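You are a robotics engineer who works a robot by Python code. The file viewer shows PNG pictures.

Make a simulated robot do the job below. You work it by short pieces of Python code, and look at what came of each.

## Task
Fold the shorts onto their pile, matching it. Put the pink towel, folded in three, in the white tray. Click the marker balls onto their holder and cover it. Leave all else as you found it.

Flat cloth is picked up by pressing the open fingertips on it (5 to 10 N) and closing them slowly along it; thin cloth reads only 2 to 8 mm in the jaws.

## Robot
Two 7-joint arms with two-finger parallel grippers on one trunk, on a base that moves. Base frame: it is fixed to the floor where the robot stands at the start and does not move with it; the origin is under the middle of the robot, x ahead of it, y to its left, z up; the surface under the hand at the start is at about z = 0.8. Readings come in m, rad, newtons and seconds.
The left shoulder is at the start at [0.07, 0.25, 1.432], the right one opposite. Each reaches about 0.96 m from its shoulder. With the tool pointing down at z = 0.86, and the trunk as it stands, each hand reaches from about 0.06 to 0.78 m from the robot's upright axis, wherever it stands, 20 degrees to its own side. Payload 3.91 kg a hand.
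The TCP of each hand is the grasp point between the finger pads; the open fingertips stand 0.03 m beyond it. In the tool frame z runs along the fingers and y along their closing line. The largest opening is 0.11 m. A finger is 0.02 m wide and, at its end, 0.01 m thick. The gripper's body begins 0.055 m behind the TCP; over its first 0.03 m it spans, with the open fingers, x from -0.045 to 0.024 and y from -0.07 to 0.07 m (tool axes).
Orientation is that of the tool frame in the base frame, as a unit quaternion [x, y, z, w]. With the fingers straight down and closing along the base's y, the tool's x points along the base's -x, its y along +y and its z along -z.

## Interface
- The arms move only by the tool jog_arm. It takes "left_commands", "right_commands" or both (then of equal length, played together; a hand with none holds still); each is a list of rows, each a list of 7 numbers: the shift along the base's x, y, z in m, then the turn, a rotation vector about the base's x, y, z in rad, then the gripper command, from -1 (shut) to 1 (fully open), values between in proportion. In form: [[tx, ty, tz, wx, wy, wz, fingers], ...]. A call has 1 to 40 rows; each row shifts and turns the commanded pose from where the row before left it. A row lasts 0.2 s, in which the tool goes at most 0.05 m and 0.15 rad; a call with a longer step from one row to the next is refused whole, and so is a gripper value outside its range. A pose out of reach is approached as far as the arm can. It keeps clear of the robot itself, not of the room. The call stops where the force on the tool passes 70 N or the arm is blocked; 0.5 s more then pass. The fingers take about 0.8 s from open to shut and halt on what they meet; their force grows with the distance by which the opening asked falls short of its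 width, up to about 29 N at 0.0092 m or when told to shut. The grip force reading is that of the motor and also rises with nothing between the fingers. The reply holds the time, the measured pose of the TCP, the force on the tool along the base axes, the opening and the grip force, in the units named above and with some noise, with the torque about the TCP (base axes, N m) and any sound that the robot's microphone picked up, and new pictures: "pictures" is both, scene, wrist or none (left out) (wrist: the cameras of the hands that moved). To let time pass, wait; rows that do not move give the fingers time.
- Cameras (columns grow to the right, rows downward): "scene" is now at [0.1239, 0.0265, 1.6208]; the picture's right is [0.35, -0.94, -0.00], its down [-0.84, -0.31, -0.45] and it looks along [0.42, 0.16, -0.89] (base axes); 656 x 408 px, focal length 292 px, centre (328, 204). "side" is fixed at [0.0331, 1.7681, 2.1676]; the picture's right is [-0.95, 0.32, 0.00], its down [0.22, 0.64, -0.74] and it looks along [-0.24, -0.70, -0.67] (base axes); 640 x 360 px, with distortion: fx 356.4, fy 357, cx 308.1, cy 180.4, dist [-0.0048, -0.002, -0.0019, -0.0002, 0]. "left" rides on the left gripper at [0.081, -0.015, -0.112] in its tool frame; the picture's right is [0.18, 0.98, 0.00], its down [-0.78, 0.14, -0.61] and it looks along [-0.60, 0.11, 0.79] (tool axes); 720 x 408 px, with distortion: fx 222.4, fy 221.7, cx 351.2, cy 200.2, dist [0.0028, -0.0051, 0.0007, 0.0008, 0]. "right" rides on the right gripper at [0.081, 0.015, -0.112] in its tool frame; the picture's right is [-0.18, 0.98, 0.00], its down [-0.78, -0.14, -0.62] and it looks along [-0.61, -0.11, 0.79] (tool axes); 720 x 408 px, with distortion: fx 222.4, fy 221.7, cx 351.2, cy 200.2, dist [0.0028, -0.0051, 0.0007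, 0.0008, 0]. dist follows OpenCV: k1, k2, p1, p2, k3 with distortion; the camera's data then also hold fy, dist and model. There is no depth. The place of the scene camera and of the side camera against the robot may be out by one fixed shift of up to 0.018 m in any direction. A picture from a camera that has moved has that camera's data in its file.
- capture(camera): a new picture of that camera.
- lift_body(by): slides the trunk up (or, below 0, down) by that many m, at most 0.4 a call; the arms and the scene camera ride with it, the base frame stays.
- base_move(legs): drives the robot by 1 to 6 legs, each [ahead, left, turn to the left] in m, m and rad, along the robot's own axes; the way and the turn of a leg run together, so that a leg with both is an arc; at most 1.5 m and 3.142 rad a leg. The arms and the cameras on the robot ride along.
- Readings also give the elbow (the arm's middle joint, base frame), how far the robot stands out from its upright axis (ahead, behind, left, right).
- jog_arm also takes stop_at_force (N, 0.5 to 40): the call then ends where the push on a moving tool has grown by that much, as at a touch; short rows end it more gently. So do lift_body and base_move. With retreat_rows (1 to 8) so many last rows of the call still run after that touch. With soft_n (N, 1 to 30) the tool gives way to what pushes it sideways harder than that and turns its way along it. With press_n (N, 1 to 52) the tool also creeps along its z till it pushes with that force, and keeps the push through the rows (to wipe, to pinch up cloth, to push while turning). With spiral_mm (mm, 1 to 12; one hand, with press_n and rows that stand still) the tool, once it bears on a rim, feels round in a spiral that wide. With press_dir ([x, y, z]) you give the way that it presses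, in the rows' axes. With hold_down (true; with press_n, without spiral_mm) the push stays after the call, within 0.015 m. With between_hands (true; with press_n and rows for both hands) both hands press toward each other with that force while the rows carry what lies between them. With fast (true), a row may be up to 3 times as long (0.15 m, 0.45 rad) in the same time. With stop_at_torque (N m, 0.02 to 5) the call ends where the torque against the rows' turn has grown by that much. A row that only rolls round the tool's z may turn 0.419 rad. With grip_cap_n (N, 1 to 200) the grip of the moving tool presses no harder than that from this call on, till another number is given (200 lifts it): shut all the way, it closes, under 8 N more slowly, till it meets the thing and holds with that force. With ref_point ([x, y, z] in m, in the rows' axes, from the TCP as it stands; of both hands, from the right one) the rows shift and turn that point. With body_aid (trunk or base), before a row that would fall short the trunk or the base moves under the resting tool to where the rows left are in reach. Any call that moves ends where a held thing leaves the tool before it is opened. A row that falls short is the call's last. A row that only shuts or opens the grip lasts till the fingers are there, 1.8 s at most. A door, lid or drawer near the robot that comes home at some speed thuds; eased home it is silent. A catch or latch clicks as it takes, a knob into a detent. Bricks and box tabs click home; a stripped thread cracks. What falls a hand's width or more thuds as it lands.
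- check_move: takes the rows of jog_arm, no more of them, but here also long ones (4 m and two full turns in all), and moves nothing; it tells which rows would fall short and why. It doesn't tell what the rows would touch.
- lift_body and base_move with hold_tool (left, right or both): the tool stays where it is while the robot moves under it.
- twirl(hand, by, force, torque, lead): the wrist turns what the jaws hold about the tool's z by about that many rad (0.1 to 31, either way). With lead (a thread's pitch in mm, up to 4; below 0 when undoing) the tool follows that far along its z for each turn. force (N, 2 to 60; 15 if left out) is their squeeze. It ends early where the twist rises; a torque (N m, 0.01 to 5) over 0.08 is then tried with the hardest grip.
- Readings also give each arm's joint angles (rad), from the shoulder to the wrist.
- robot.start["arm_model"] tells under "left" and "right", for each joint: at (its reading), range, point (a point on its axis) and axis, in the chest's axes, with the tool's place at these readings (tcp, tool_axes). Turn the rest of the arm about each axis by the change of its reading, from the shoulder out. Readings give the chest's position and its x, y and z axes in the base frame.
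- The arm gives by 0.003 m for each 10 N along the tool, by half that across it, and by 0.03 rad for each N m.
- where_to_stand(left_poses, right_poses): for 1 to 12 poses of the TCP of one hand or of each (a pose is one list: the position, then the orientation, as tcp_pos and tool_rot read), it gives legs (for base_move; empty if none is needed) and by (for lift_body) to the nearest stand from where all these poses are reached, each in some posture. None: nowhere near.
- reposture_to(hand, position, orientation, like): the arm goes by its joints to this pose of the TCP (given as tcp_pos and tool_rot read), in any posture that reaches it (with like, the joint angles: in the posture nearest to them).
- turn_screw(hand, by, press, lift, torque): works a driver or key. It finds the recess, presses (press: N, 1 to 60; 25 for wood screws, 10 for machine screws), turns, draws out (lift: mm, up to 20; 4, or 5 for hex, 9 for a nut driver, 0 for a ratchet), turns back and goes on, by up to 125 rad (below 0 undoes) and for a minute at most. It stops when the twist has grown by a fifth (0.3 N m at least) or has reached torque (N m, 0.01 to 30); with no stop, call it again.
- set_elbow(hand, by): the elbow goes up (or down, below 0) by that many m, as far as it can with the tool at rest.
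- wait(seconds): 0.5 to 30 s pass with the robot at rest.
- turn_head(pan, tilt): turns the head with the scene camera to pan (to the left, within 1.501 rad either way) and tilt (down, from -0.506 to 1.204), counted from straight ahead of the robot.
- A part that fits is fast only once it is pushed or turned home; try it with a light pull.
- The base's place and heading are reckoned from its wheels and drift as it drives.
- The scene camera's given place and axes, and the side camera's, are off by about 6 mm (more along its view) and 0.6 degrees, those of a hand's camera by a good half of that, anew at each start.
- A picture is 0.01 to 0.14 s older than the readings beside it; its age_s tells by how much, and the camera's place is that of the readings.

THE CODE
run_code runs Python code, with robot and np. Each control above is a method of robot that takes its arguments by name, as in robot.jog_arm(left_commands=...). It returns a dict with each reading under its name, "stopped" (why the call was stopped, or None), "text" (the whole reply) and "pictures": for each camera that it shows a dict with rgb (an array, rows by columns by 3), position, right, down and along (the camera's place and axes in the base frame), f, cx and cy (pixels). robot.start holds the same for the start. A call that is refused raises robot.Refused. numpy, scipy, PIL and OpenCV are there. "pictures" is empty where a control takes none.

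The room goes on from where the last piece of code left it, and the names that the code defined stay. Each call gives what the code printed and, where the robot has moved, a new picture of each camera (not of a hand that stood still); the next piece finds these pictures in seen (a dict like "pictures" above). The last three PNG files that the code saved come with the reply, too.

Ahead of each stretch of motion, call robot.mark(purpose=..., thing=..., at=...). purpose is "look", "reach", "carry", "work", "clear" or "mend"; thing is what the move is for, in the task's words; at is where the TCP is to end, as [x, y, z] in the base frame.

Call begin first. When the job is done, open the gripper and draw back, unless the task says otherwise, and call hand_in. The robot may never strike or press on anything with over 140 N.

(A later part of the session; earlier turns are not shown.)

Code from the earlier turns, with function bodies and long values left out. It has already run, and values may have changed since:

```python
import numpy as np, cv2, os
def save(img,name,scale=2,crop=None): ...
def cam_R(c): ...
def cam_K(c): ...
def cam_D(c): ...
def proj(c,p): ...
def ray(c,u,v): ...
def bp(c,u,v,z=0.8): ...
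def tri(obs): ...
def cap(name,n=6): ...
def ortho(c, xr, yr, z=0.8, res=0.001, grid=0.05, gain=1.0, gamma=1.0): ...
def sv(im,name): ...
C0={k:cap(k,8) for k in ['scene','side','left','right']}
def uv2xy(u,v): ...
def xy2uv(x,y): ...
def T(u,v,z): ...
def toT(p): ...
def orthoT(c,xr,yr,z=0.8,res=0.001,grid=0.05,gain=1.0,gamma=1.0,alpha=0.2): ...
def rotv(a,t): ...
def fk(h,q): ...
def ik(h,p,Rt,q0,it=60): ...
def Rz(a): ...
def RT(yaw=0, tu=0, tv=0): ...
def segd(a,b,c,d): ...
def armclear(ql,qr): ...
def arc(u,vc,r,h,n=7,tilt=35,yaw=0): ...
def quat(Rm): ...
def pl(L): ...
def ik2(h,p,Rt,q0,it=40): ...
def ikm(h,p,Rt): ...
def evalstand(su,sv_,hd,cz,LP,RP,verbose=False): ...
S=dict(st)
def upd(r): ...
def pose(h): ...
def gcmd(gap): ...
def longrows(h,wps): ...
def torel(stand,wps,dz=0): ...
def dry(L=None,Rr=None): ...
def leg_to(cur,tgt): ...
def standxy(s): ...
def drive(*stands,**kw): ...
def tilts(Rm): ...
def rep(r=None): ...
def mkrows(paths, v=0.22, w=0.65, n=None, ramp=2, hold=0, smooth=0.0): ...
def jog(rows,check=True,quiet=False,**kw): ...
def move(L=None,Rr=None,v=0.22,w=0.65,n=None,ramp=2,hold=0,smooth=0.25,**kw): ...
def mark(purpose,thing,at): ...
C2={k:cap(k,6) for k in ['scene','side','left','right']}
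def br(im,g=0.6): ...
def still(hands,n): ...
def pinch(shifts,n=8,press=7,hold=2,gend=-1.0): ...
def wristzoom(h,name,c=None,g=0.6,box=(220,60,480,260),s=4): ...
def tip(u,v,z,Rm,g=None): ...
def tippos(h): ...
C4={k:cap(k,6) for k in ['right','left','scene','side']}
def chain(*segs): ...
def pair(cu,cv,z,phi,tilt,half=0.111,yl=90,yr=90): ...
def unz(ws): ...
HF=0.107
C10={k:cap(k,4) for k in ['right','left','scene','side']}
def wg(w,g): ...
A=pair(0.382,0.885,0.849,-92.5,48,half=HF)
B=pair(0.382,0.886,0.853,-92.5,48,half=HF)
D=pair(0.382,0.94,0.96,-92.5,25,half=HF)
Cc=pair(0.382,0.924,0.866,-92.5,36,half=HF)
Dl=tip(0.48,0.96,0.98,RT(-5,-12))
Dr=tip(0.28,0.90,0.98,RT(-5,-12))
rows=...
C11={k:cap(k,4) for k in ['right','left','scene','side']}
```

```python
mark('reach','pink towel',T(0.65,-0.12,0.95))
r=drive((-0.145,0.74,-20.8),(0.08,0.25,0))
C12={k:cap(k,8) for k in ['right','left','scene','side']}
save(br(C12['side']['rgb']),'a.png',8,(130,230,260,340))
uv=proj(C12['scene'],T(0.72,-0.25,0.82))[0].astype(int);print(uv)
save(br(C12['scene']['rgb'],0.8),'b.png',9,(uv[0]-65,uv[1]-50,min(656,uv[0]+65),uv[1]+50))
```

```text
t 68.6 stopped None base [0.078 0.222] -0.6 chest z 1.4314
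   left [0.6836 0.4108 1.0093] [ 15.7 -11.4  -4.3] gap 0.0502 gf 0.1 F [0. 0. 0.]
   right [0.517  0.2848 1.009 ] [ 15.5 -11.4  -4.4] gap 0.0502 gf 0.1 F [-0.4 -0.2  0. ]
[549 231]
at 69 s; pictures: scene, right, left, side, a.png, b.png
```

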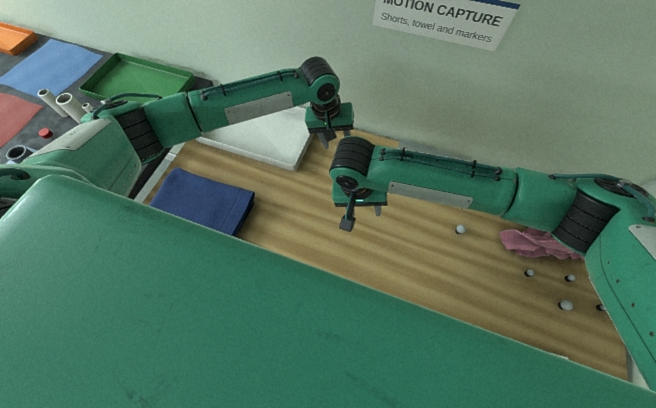

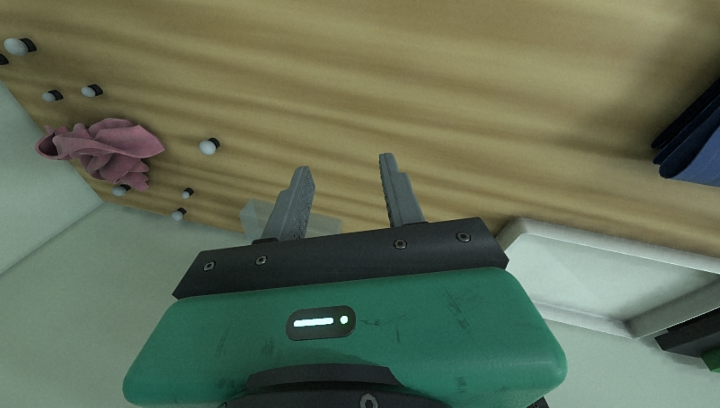

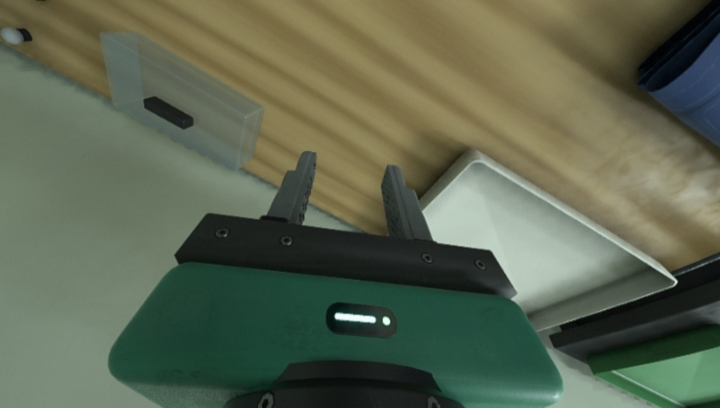

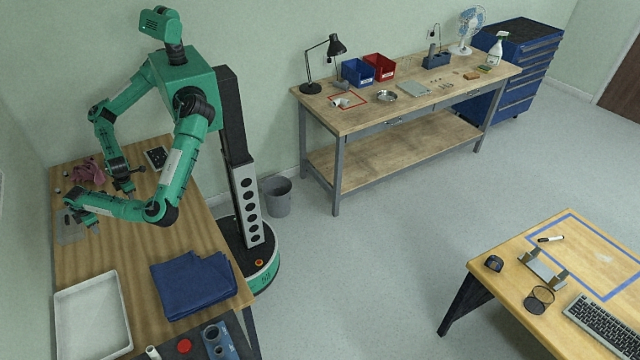

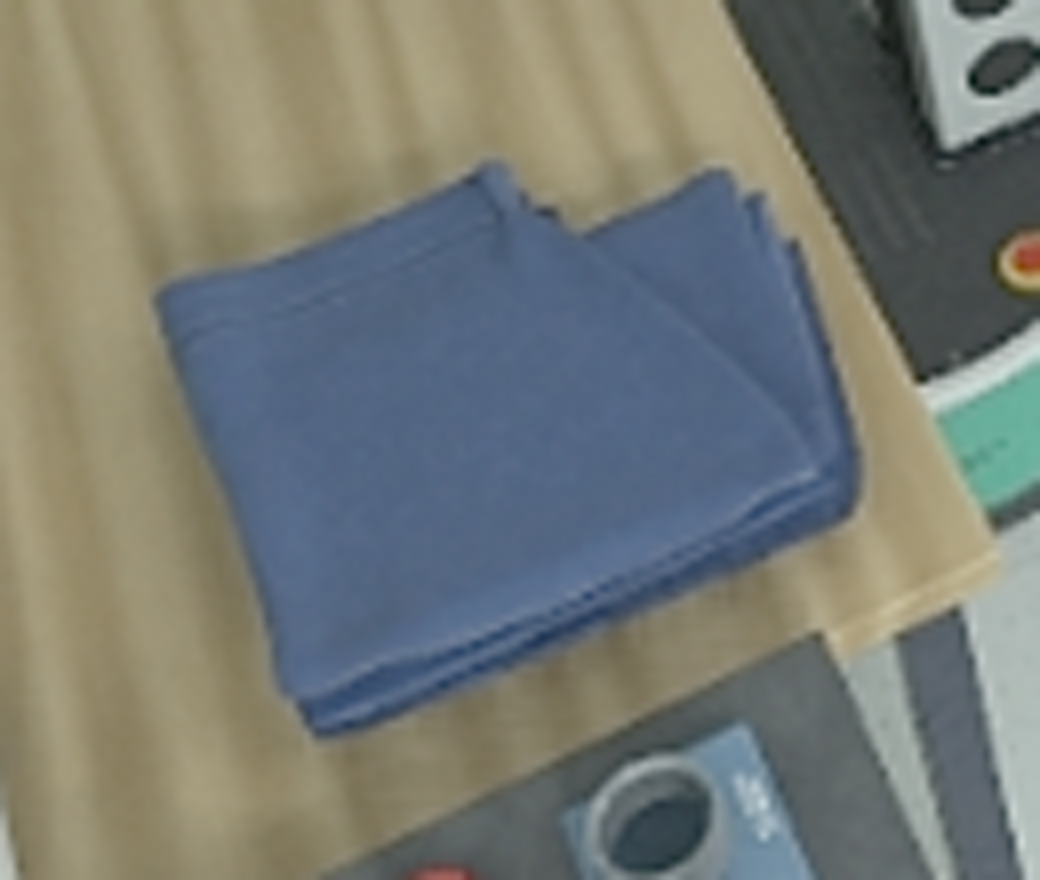

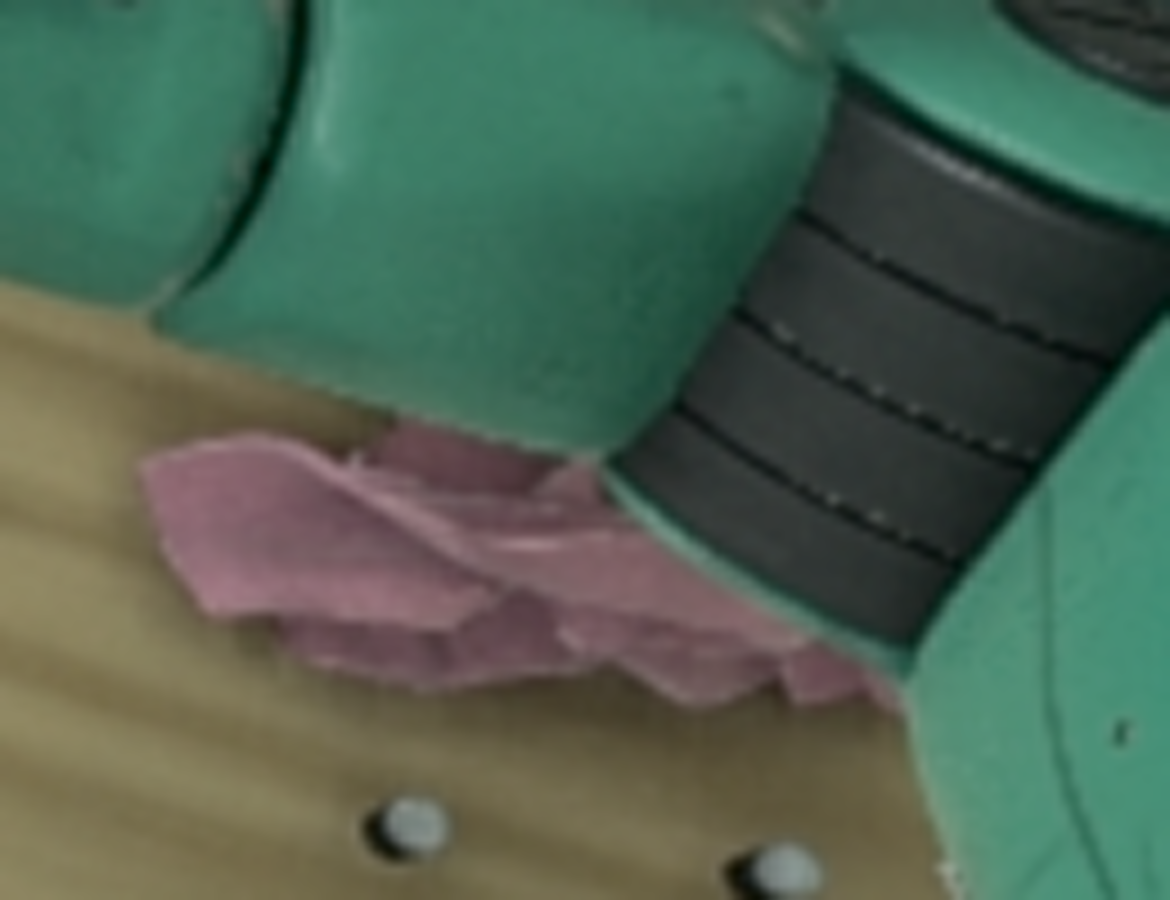

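```python
mark('reach','pink towel',T(0.675,-0.135,0.85))
r=move(Rr=[tip(0.70,-0.14,0.925,RT(0,0,0),gcmd(0.05))])
print(toT(np.array(S['right_elbow'])))
C13={k:cap(k,8) for k in ['right','scene','side']}
save(br(C13['right']['rgb'],0.7),'a.png',4,(60,40,420,280))
sv(orthoT(C13['right'],(0.55,0.9),(-0.42,0.05),z=0.82,gamma=0.7,res=0.0004,grid=0.02,alpha=0.1),'b.png')
uv=proj(C4['scene'],T(0.72,-0.25,0.82))[0].astype(int)
ims=[orthoT(c,(0.58,0.86),(-0.42,-0.06),z=0.82,gamma=0.7,res=0.0005,grid=0.05,alpha=0.1) for c in [C0['scene'],C4['scene'],C2['scene'],C0['left']]]
sv(np.vstack([np.hstack(ims[:2]),np.hstack(ims[2:])]),'c.png')
```

```text
t 72.4 stopped None base [0.078 0.222] -0.6 chest z 1.4312
   left [0.683  0.4103 1.0096] [ 15.7 -11.3  -4.3] gap 0.0502 gf 0.0 F [ 0.2 -0.  -0.1]
   right [ 0.6998 -0.1394  0.956 ] [-0.   0.2 -0.4] gap 0.0502 gf 0.0 F [-0.5 -0.4 -0.2]
   extra: ["right joints allow a turn about the tool's z of: [2.443, -3.491]"]
[ 0.39582591 -0.30784421  1.2898    ]
at 72 s; pictures: scene, right, side, a.png, b.png, c.png
```

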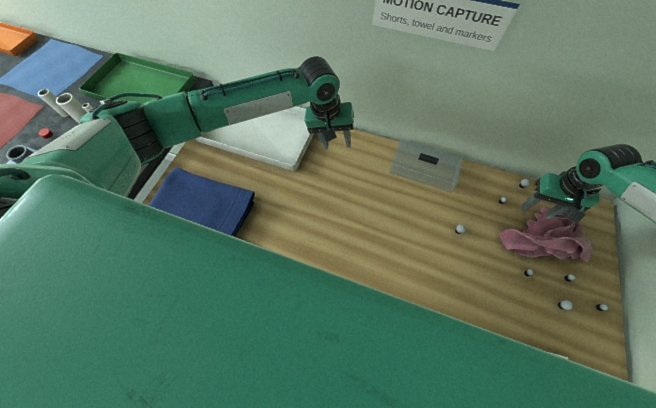

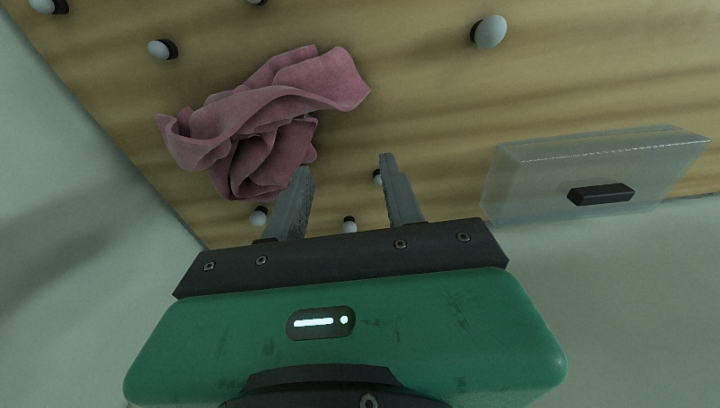

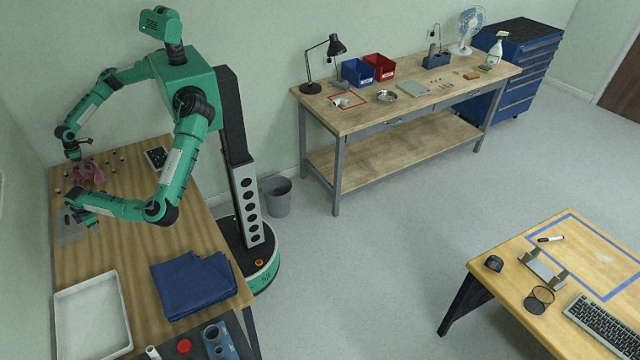

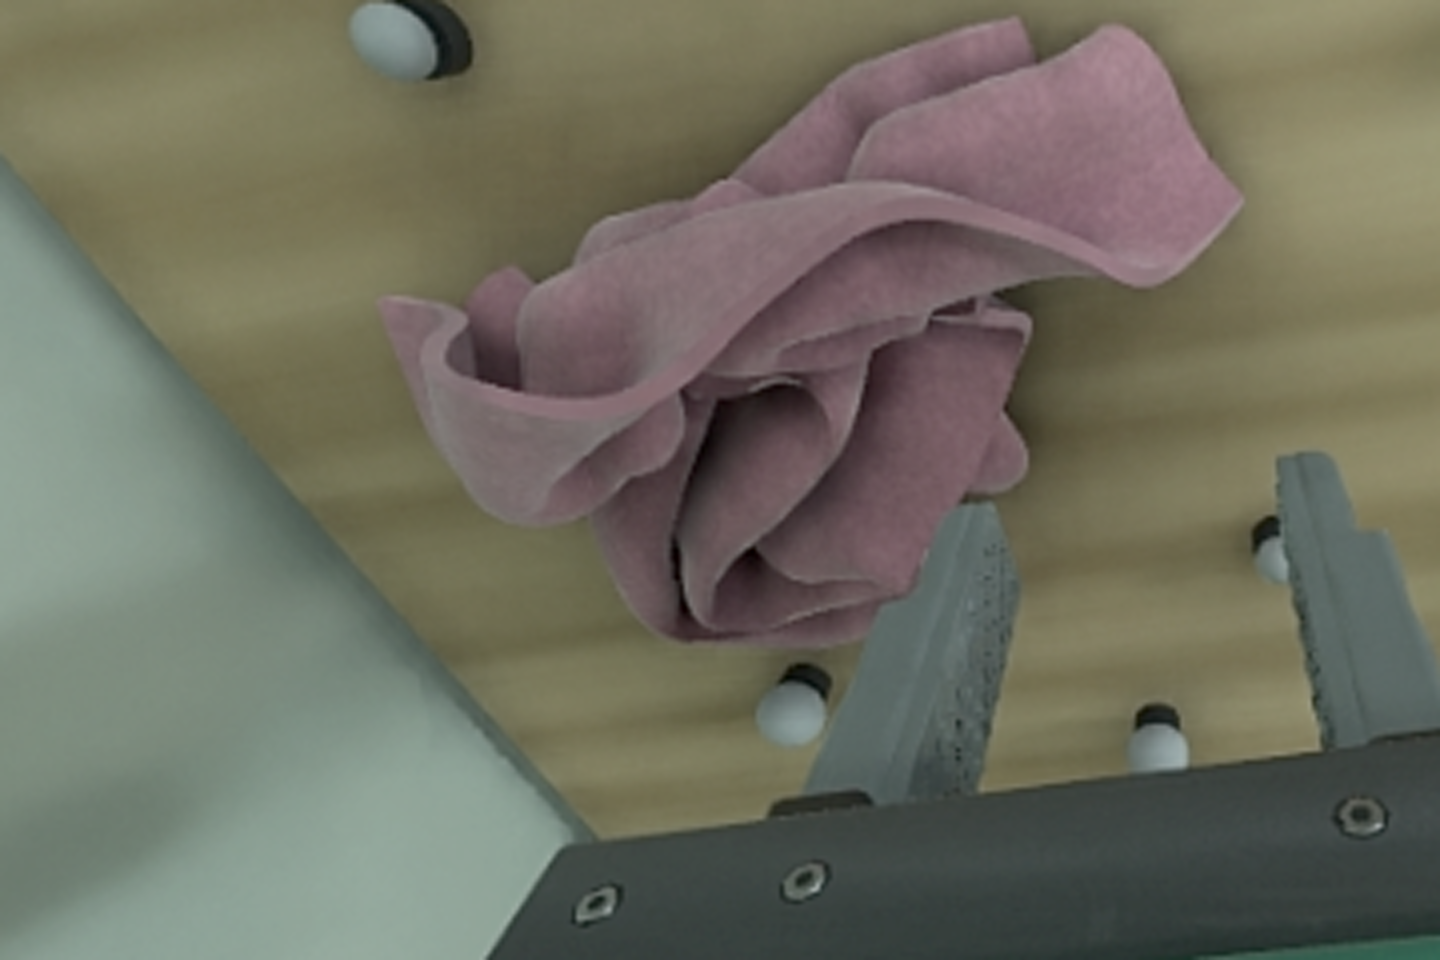

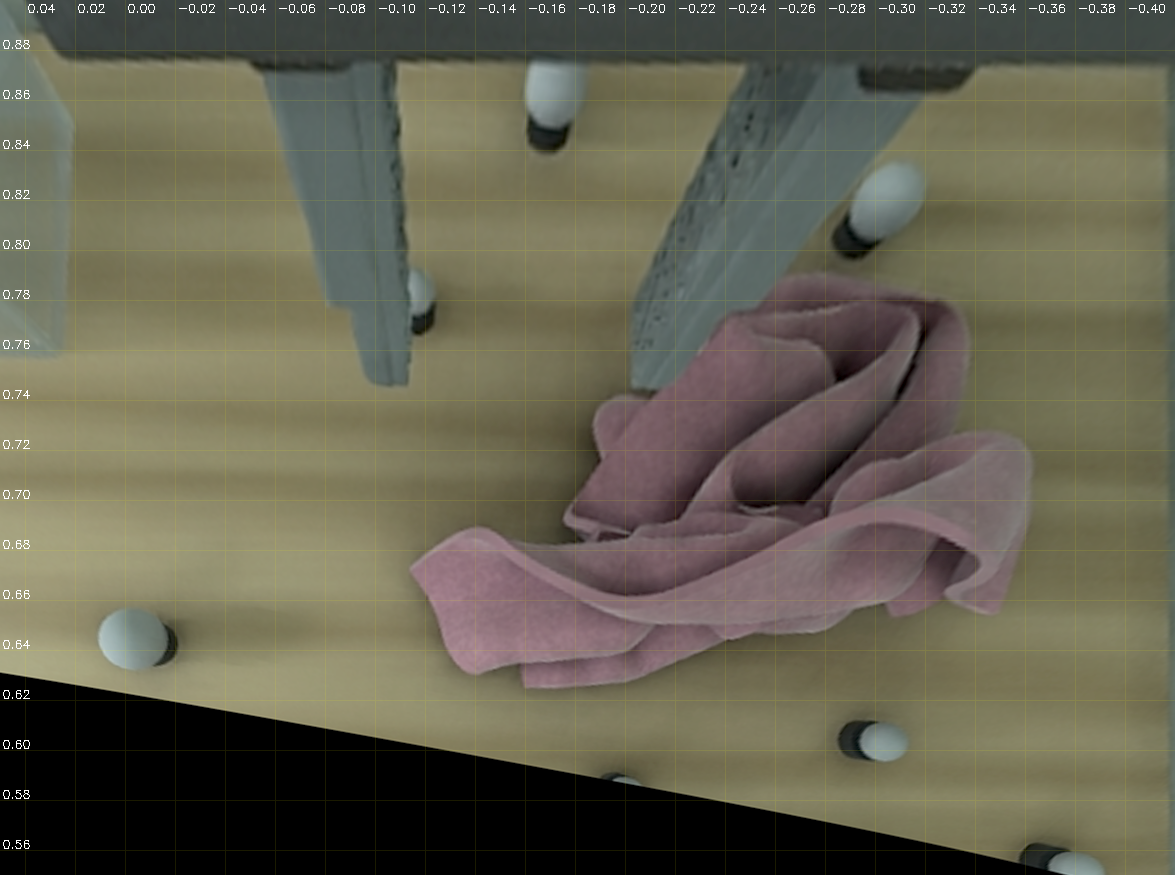

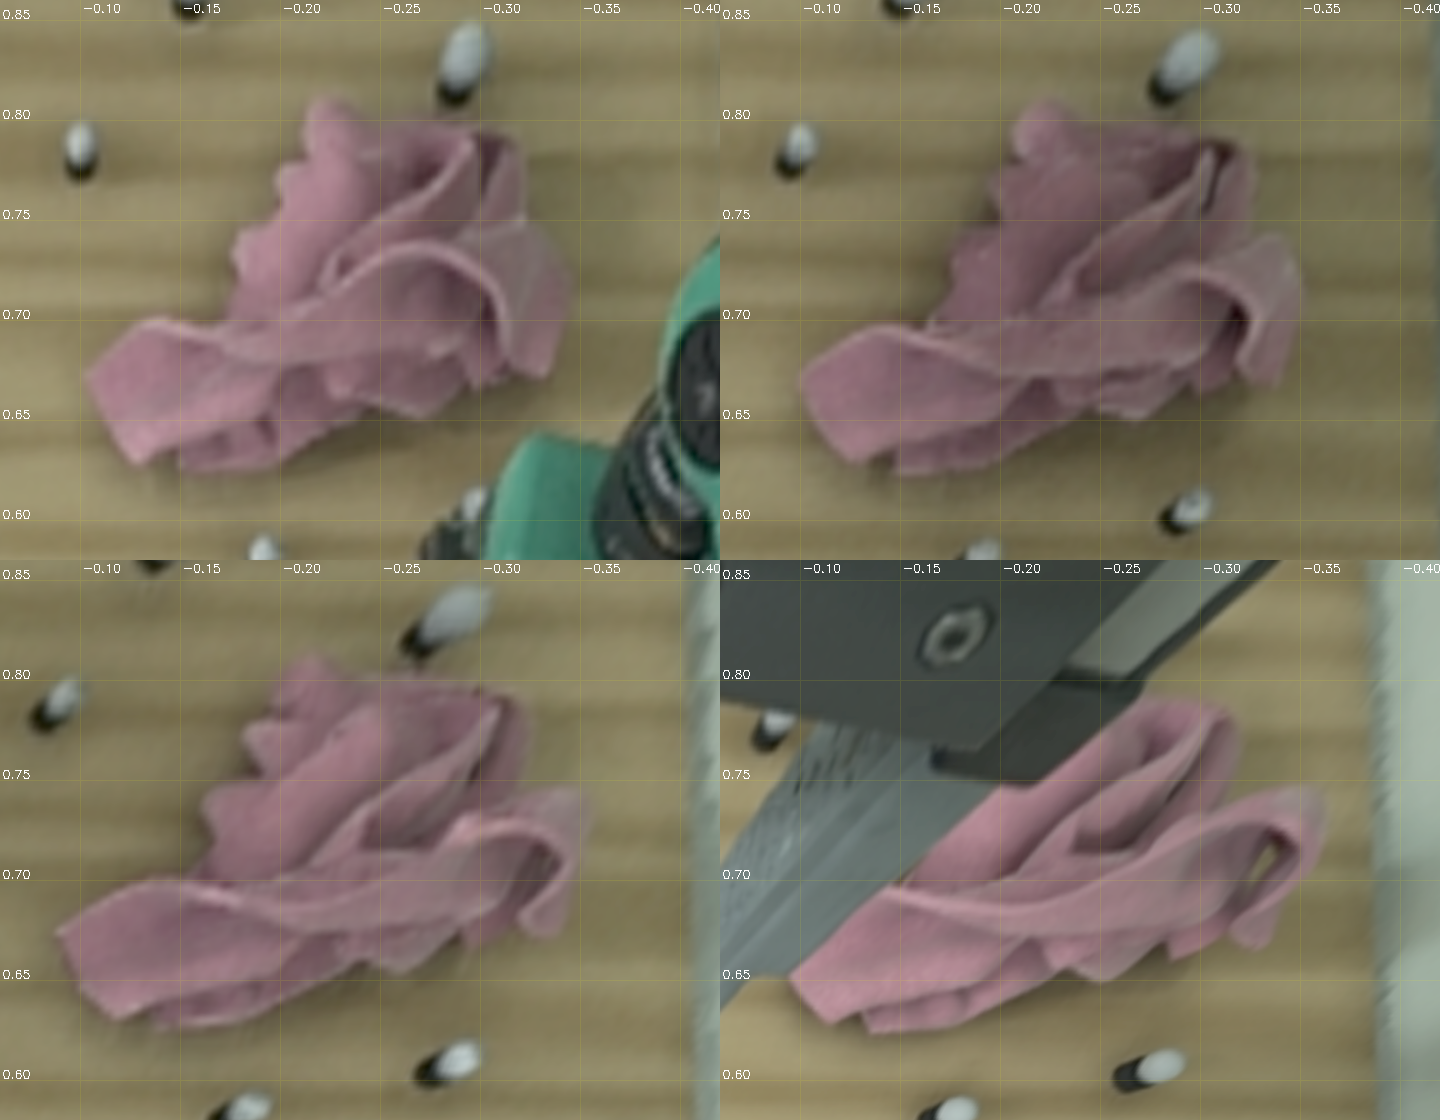

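```python
save(br(C13['scene']['rgb'],0.7),'a.png',10,(490,195,610,285))
save(br(C12['right']['rgb'],0.7),'b.png',8,(20,100,180,210))
sv(orthoT(C13['scene'],(0.4,0.95),(-0.5,0.1),z=0.8,gamma=0.7,res=0.0006,grid=0.02,alpha=0.1),'c.png')
for nm,obs in [('A',[(C13['right'],370.5,90),(C12['right'],165,150),(C13['scene'],499.5,233)]),('B',[(C13['right'],155,114.5),(C12['right'],37,148),(C13['scene'],589,262)])]:
    p,e=tri(obs);print(nm,toT(p).round(3),e)
```

```text
A [ 0.674 -0.115  0.808] [[-2.2, -0.9], [-1.0, -0.4], [-1.1, -1.0]]
B [ 0.649 -0.306  0.876] [[-7.2, 4.1], [-5.4, -11.1], [-3.1, -7.2]]
at 72 s; pictures: a.png, b.png, c.png
```

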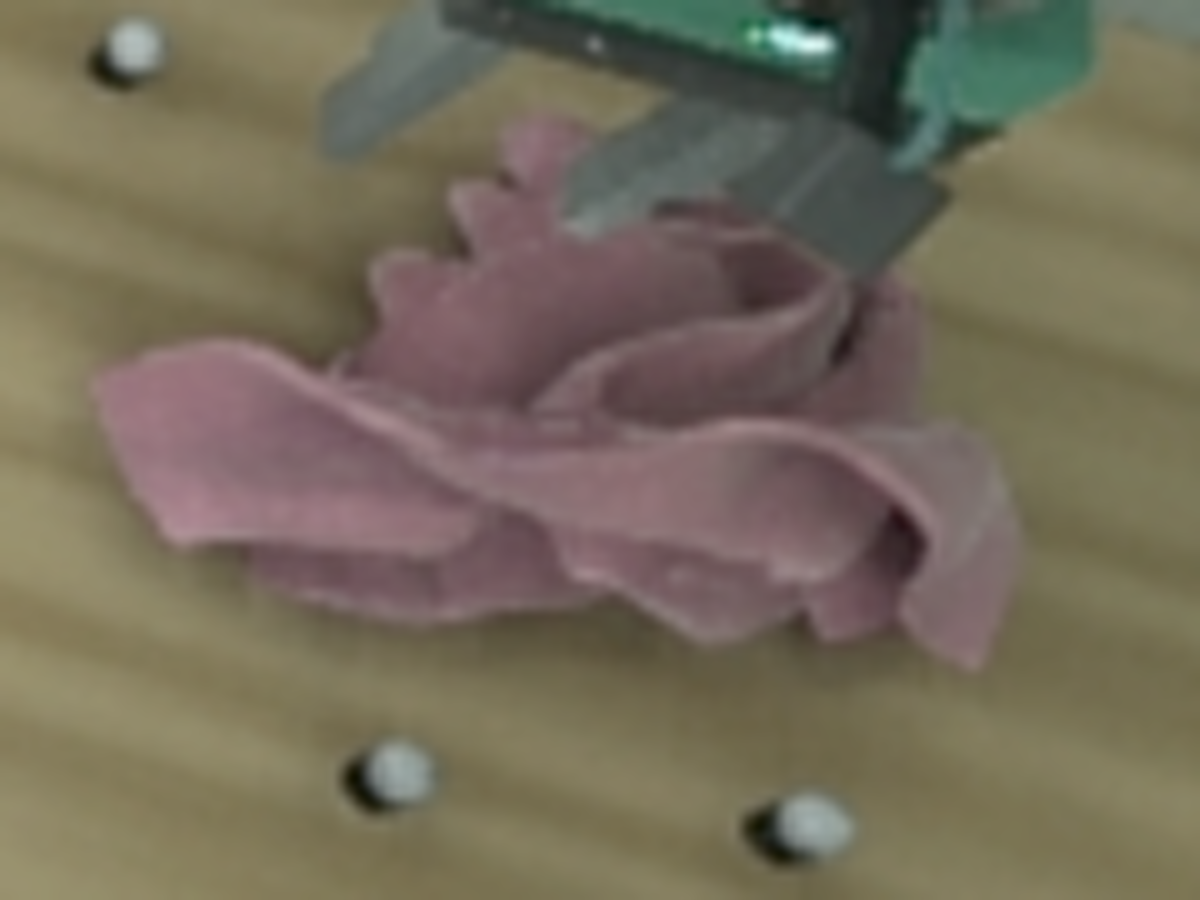

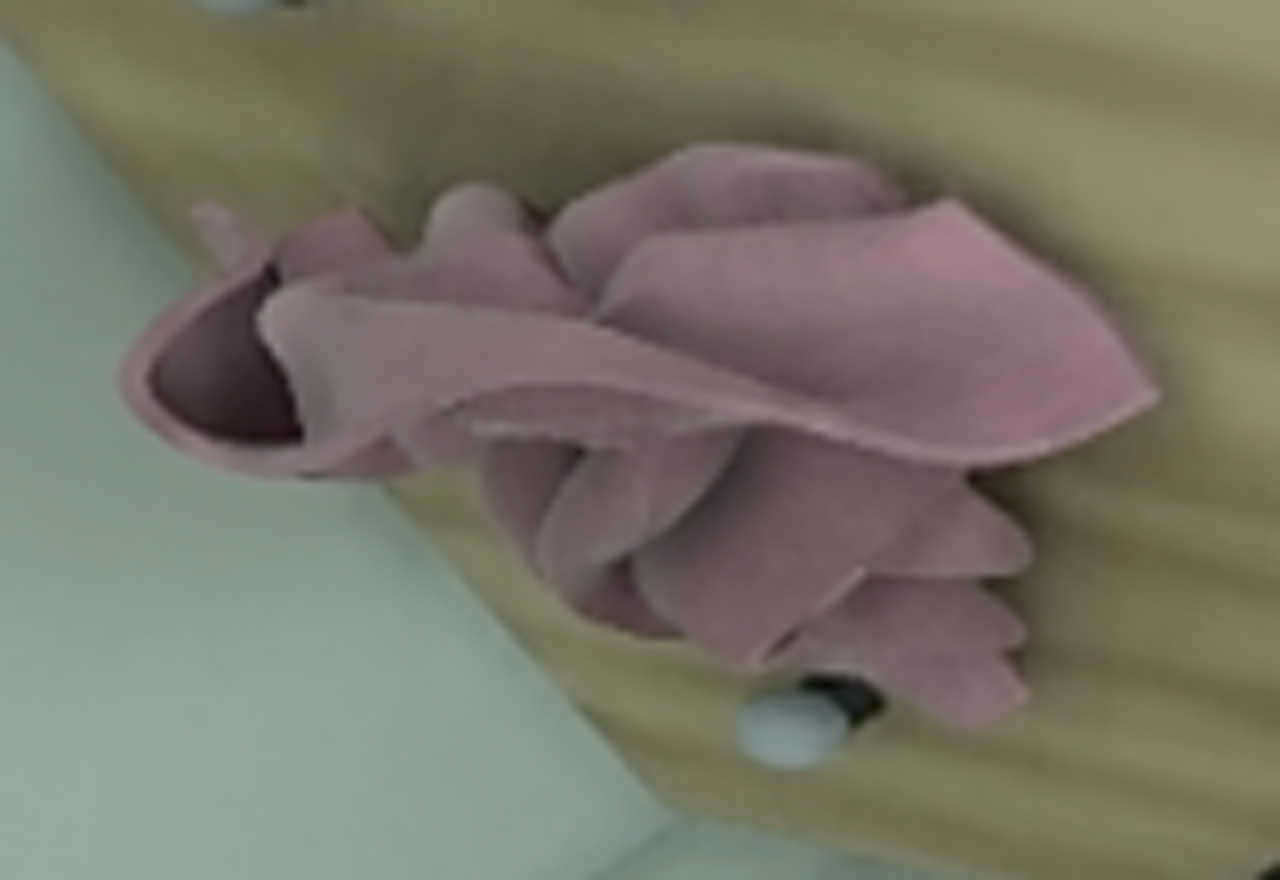

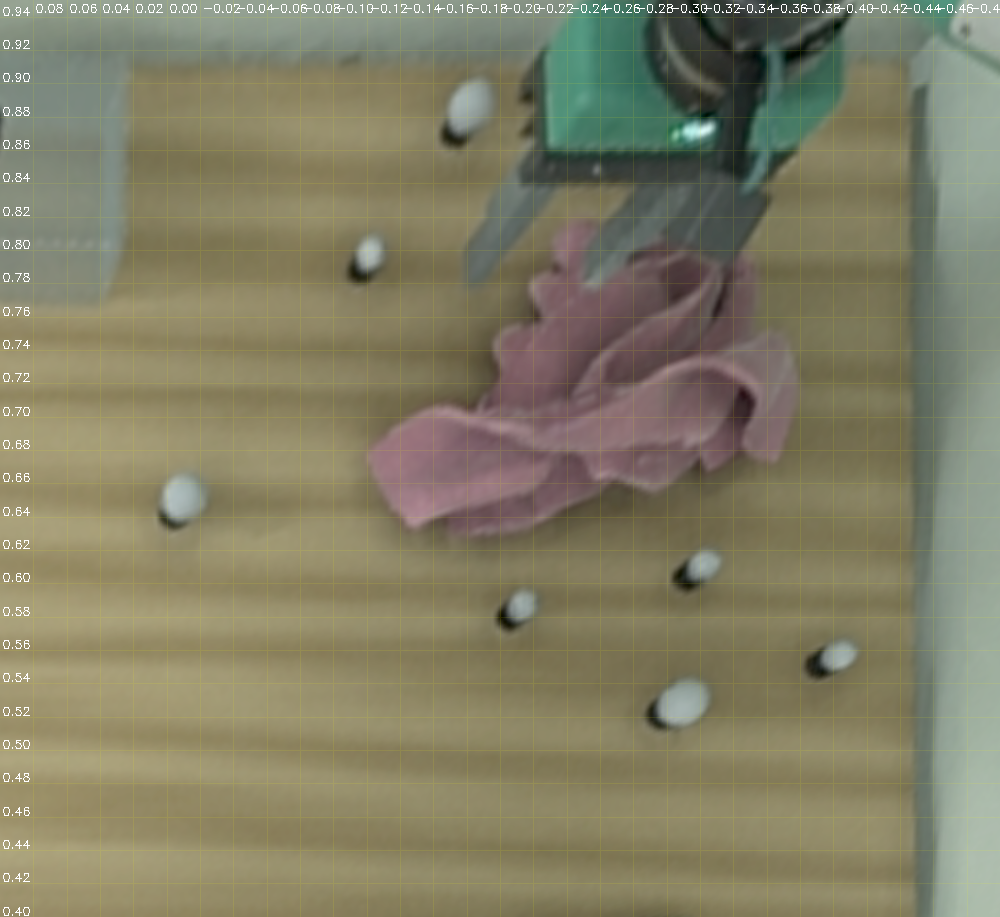

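```python
p,e=tri([(C13['right'],155,114.5),(C12['right'],45.6,125.6),(C13['scene'],587.5,261.5)]);print('B',toT(p).round(3),e)
ra=[(370.5,90),(345,110),(320,99),(285,90),(255,108),(230,137),(210,142),(180,137),(168,126),(175,119),(155,114.5)]
rb=np.array([(165,150),(153,156),(140,158),(115,151),(90,147),(78,149),(70,154),(55,158),(42,154),(36.5,147),(42,139),(52,132),(45.6,125.6)])
rbd=np.vstack([np.linspace(rb[i],rb[i+1],15) for i in range(len(rb)-1)])
pts=[];j0=0
for a in ra:
    best=[]
    for j in range(j0,min(len(rbd),j0+45)):
        p,e=tri([(C13['right'],*a),(C12['right'],*rbd[j]),]);q=toT(p)
        best.append((np.abs(e).sum()+(50 if not 0.795<q[2]<0.92 else 0),j,q))
    b=min(best,key=lambda x:x[0]);j0=b[1];pts.append(b[2]);print(a,round(b[0],1),b[2].round(3))
print(np.linalg.norm(np.diff(pts,axis=0),axis=1).sum())
for s in [(0.15,0.24,-30),(0.15,0.20,-28),(0.15,0.17,-25)]:
  for yl in [0,-90]:
    L=torel(s,[tip(0.668,-0.10,0.92,RT(yl)),tip(0.668,-0.135,0.803,RT(yl)),tip(0.70,-0.13,1.0,RT(yl,0,-10)),tip(0.71,-0.13,1.2,RT(yl,0,-40)),tip(0.71,-0.10,1.36,RT(yl,0,-60))])
    Rr=torel(s,[tip(0.66,-0.33,0.92,RT(-90)),tip(0.66,-0.335,0.803,RT(-90)),tip(0.70,-0.33,1.0,RT(-90,0,-10)),tip(0.71,-0.33,1.2,RT(-90,0,-40)),tip(0.71,-0.32,1.36,RT(-90,0,-60))])
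    print(s,yl,dry(L,Rr)[:600])
```

```text
B [ 0.653 -0.338  0.834] [[-2.9, 0.5], [0.7, 0.7], [-1.0, 0.4]]
(370.5, 90) 0.1 [ 0.675 -0.113  0.812]
(345, 110) 0.0 [ 0.692 -0.144  0.804]
(320, 99) 1.1 [ 0.666 -0.161  0.85 ]
(285, 90) 0.2 [ 0.65  -0.184  0.87 ]
(255, 108) 0.0 [ 0.655 -0.207  0.888]
(230, 137) 5.3 [ 0.676 -0.248  0.872]
(210, 142) 0.0 [ 0.674 -0.257  0.887]
(180, 137) 0.2 [ 0.664 -0.274  0.893]
(168, 126) 0.1 [ 0.656 -0.286  0.884]
(175, 119) 0.5 [ 0.651 -0.272  0.89 ]
(155, 114.5) 0.4 [ 0.652 -0.333  0.836]
0.3579756746894134
(0.15, 0.24, -30) 0 every row is in reach
(0.15, 0.24, -30) -90 every row is in reach
(0.15, 0.2, -28) 0 every row is in reach
(0.15, 0.2, -28) -90 every row is in reach
(0.15, 0.17, -25) 0 every row is in reach
(0.15, 0.17, -25) -90 every row is in reach
at 72 s; pictures: scene, side
```

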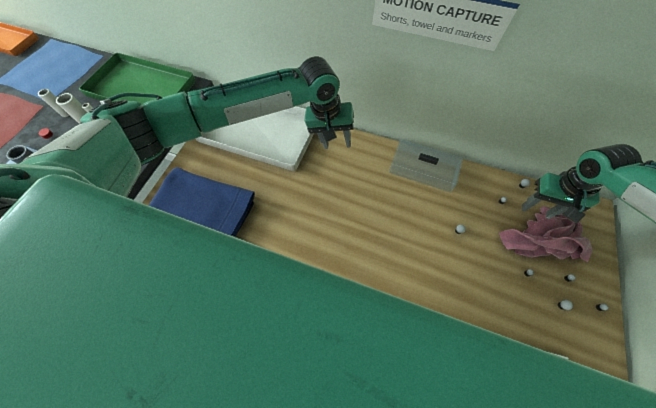

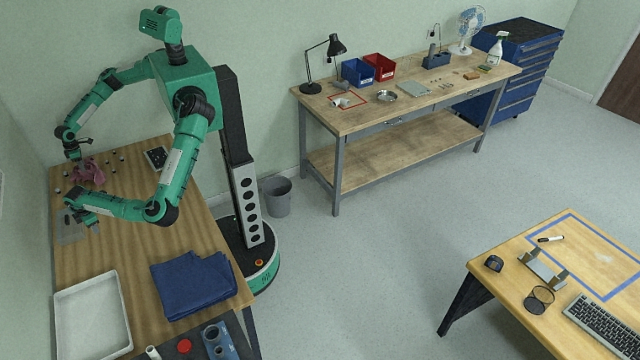

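```python
mark('reach','pink towel',T(0.668,-0.135,0.83))
r=drive((0.15,0.23,-30),hold_tool='right')
print(toT(np.array(S['right_elbow'])).round(3),toT(np.array(S['left_elbow'])).round(3))
```

```text
t 77.2 stopped None base [0.159 0.233] -30.1 chest z 1.4319
   left [0.7703 0.0964 1.0096] [-14.  -12.    1.9] gap 0.0502 gf 0.1 F [-0.1 -0.1  0.1]
   right [ 0.6995 -0.1427  0.9562] [-0.5 -0.1 -0.1] gap 0.0502 gf 0.1 F [-0.3 -0.1 -0.1]
[ 0.361 -0.26   1.26 ] [0.673 0.494 1.221]
at 77 s; pictures: scene, right, left, side
```

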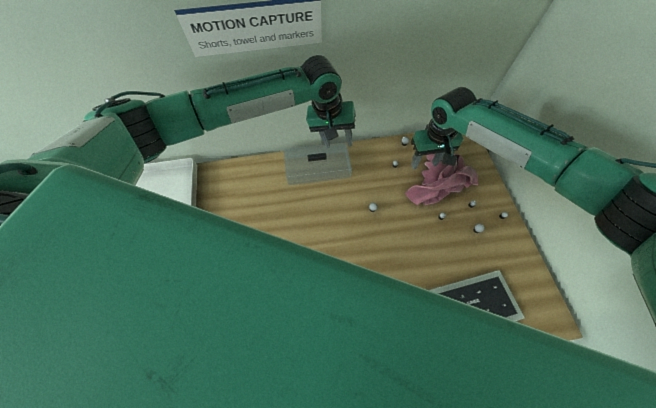

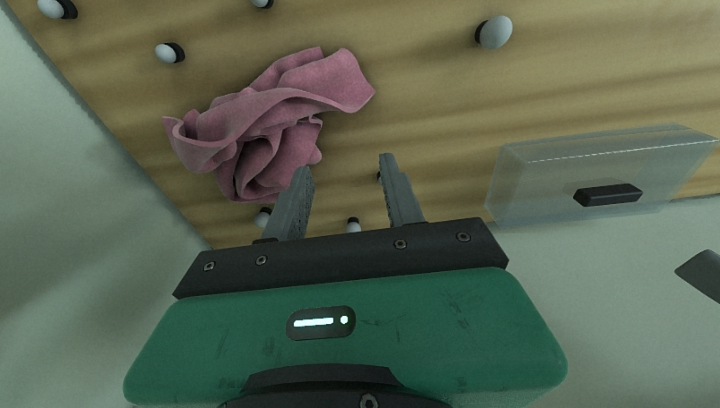

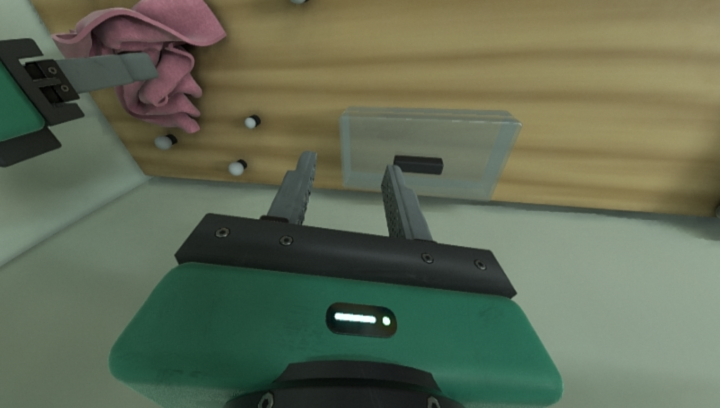

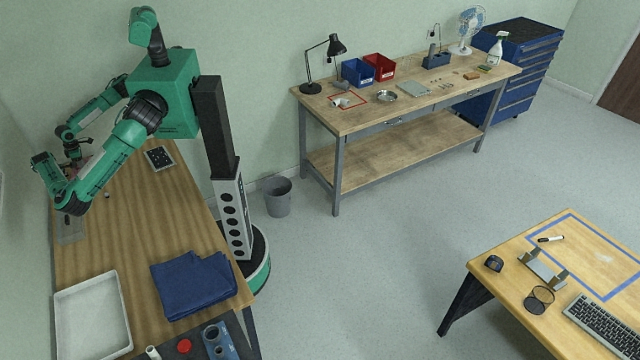

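```python
def RP(yaw,pitch,roll=0,spin=0):
    # heading yaw (deg, from table u), fingers pitched forward by pitch, leaned sideways by roll, spun about the fingers by spin
    return Rz(np.radians(yaw))@RT(spin,roll,-pitch)
def elb(): print('   elbows',toT(np.array(S['left_elbow'])).round(3),toT(np.array(S['right_elbow'])).round(3))
mark('reach','pink towel',T(0.65,-0.335,0.85))
r=move(L=[tip(0.71,-0.02,0.95,RT(-55),gcmd(0.06)),tip(0.668,-0.122,0.885,RT(-90))],Rr=[tip(0.635,-0.245,0.925,RP(-7,20),gcmd(0.042)),tip(0.615,-0.325,0.885,RP(-12,35))],v=0.16)
elb()
C14={k:cap(k,6) for k in ['right','left','scene']}
save(br(C14['right']['rgb'],0.6),'a.png',4,(200,40,560,280))
sv(orthoT(C14['left'],(0.56,0.82),(-0.4,0.0),z=0.808,gamma=0.7,res=0.0004,grid=0.02,alpha=0.1),'b.png')
```

```text
t 80.9 stopped None base [0.159 0.233] -30.1 chest z 1.4313
   left [ 0.6677 -0.123   0.9146] [-89.8   0.   -0.4] gap 0.0582 gf 0.0 F [-0.3 -0.3 -0.1]
   right [ 0.5975 -0.3225  0.9097] [-11.9  -6.9 -34. ] gap 0.0434 gf 0.1 F [-0.3  0.3  0.2]
   extra: ["left joints allow a turn about the tool's z of: [2.967, -3.316]", "right joints allow a turn about the tool's z of: [3.665, -5.061]"]
   elbows [0.625 0.234 1.213] [ 0.164 -0.361  1.236]
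at 81 s; pictures: scene, right, left, side, a.png, b.png
```

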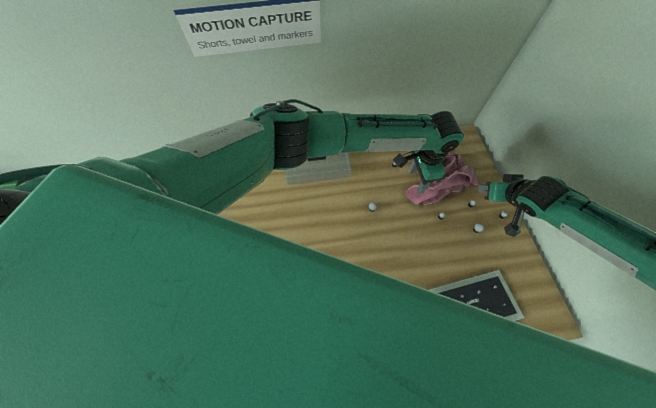

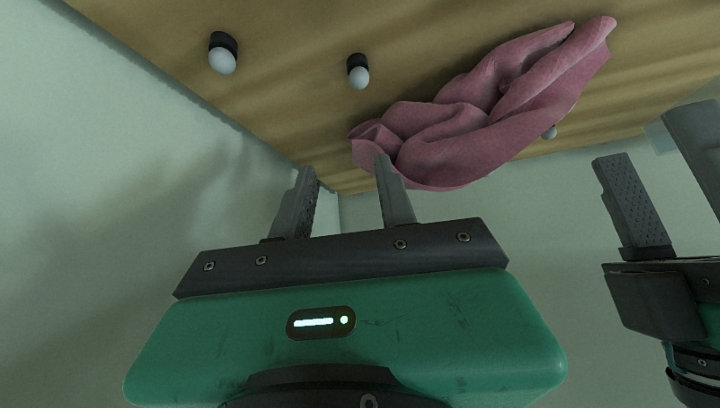

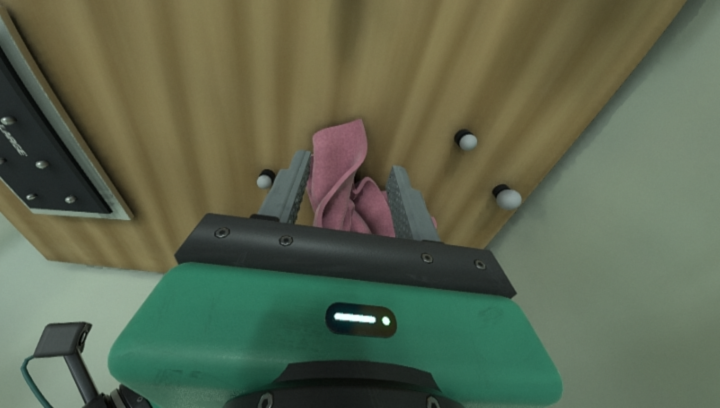

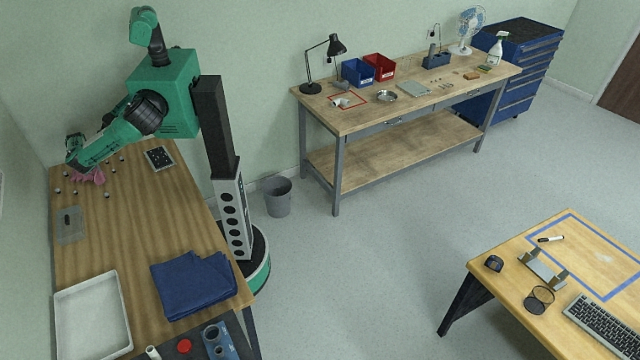

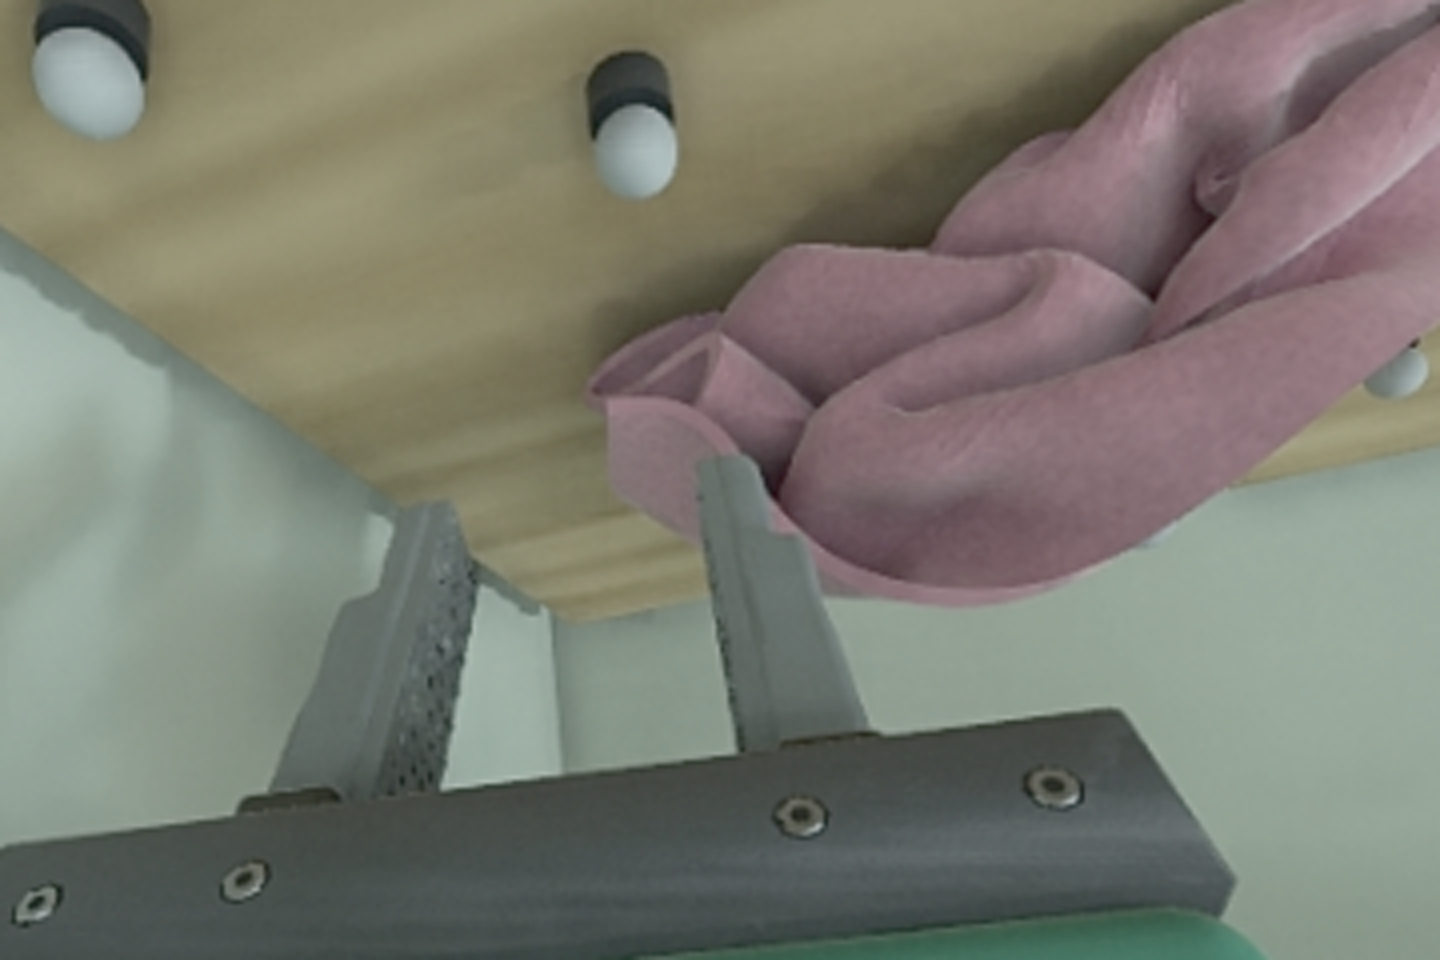

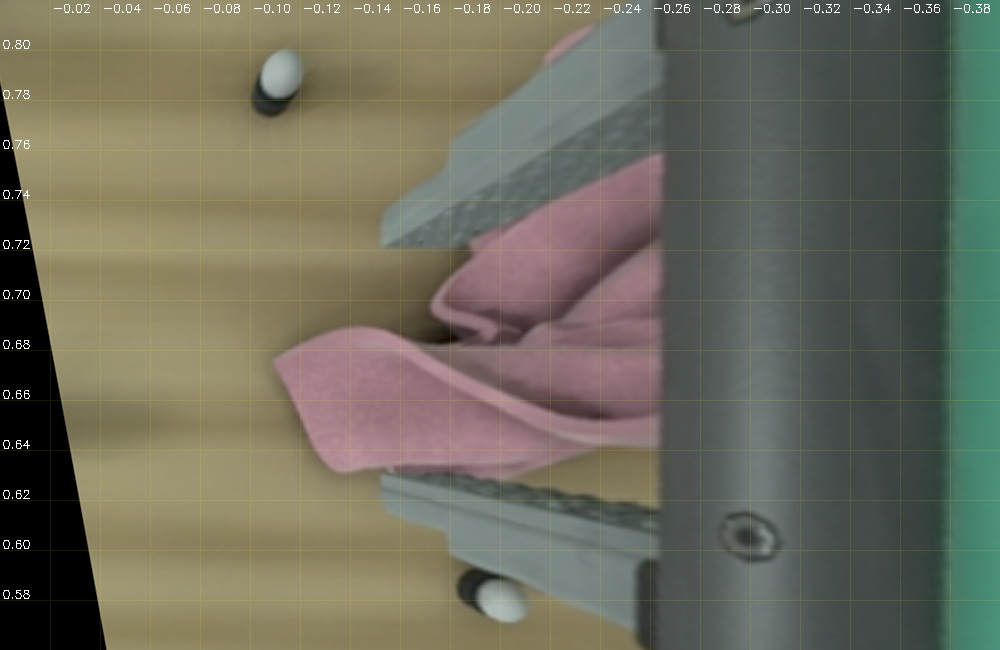

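```python
mark('reach','pink towel',T(0.65,-0.335,0.85))
r=upd(robot.set_elbow(hand='right',by=-0.17));rep(r);elb()
for nm,a,b in [('B',(155,114.5),(352,140)),('rim bend',(175,119),(373,141)),('rim2',(168,126),(391,163)),('other fold',(188,107),(380.5,123.5)),('edge2',(180,168),(352.5,162)),('ball',(157,49),(358.7,78))]:
    p,e=tri([(C13['right'],*a),(C14['right'],*b)]);print(nm,toT(p).round(3),e)
sv(orthoT(C14['right'],(0.58,0.80),(-0.42,-0.2),z=0.835,gamma=0.6,res=0.00025,grid=0.01,alpha=0.1),'a.png')
```

```text
t 83.1 stopped None base [0.159 0.233] -30.1 chest z 1.4315
   left [ 0.6677 -0.1224  0.9144] [-89.7  -0.   -0.3] gap 0.0582 gf 0.1 F [ 0.  -0.4 -0.2]
   right [ 0.5974 -0.3224  0.9093] [-11.8  -6.5 -34. ] gap 0.0434 gf 0.0 F [-0.3 -0.1 -0.1]
   elbows [0.625 0.234 1.213] [ 0.139 -0.175  1.066]
B [ 0.653 -0.334  0.836] [[-0.2, 0.1], [0.1, -0.2]]
rim bend [ 0.66  -0.315  0.838] [[-0.5, 0.3], [0.3, -0.5]]
rim2 [ 0.659 -0.302  0.866] [[-0.2, 0.1], [0.1, -0.1]]
other fold [ 0.654 -0.304  0.826] [[-0.7, 0.5], [0.5, -0.8]]
edge2 [ 0.717 -0.356  0.826] [[0.9, -0.7], [-0.5, 0.9]]
ball [ 0.603 -0.307  0.818] [[-1.3, 1.1], [1.1, -1.9]]
at 83 s; pictures: scene, side, a.png
```

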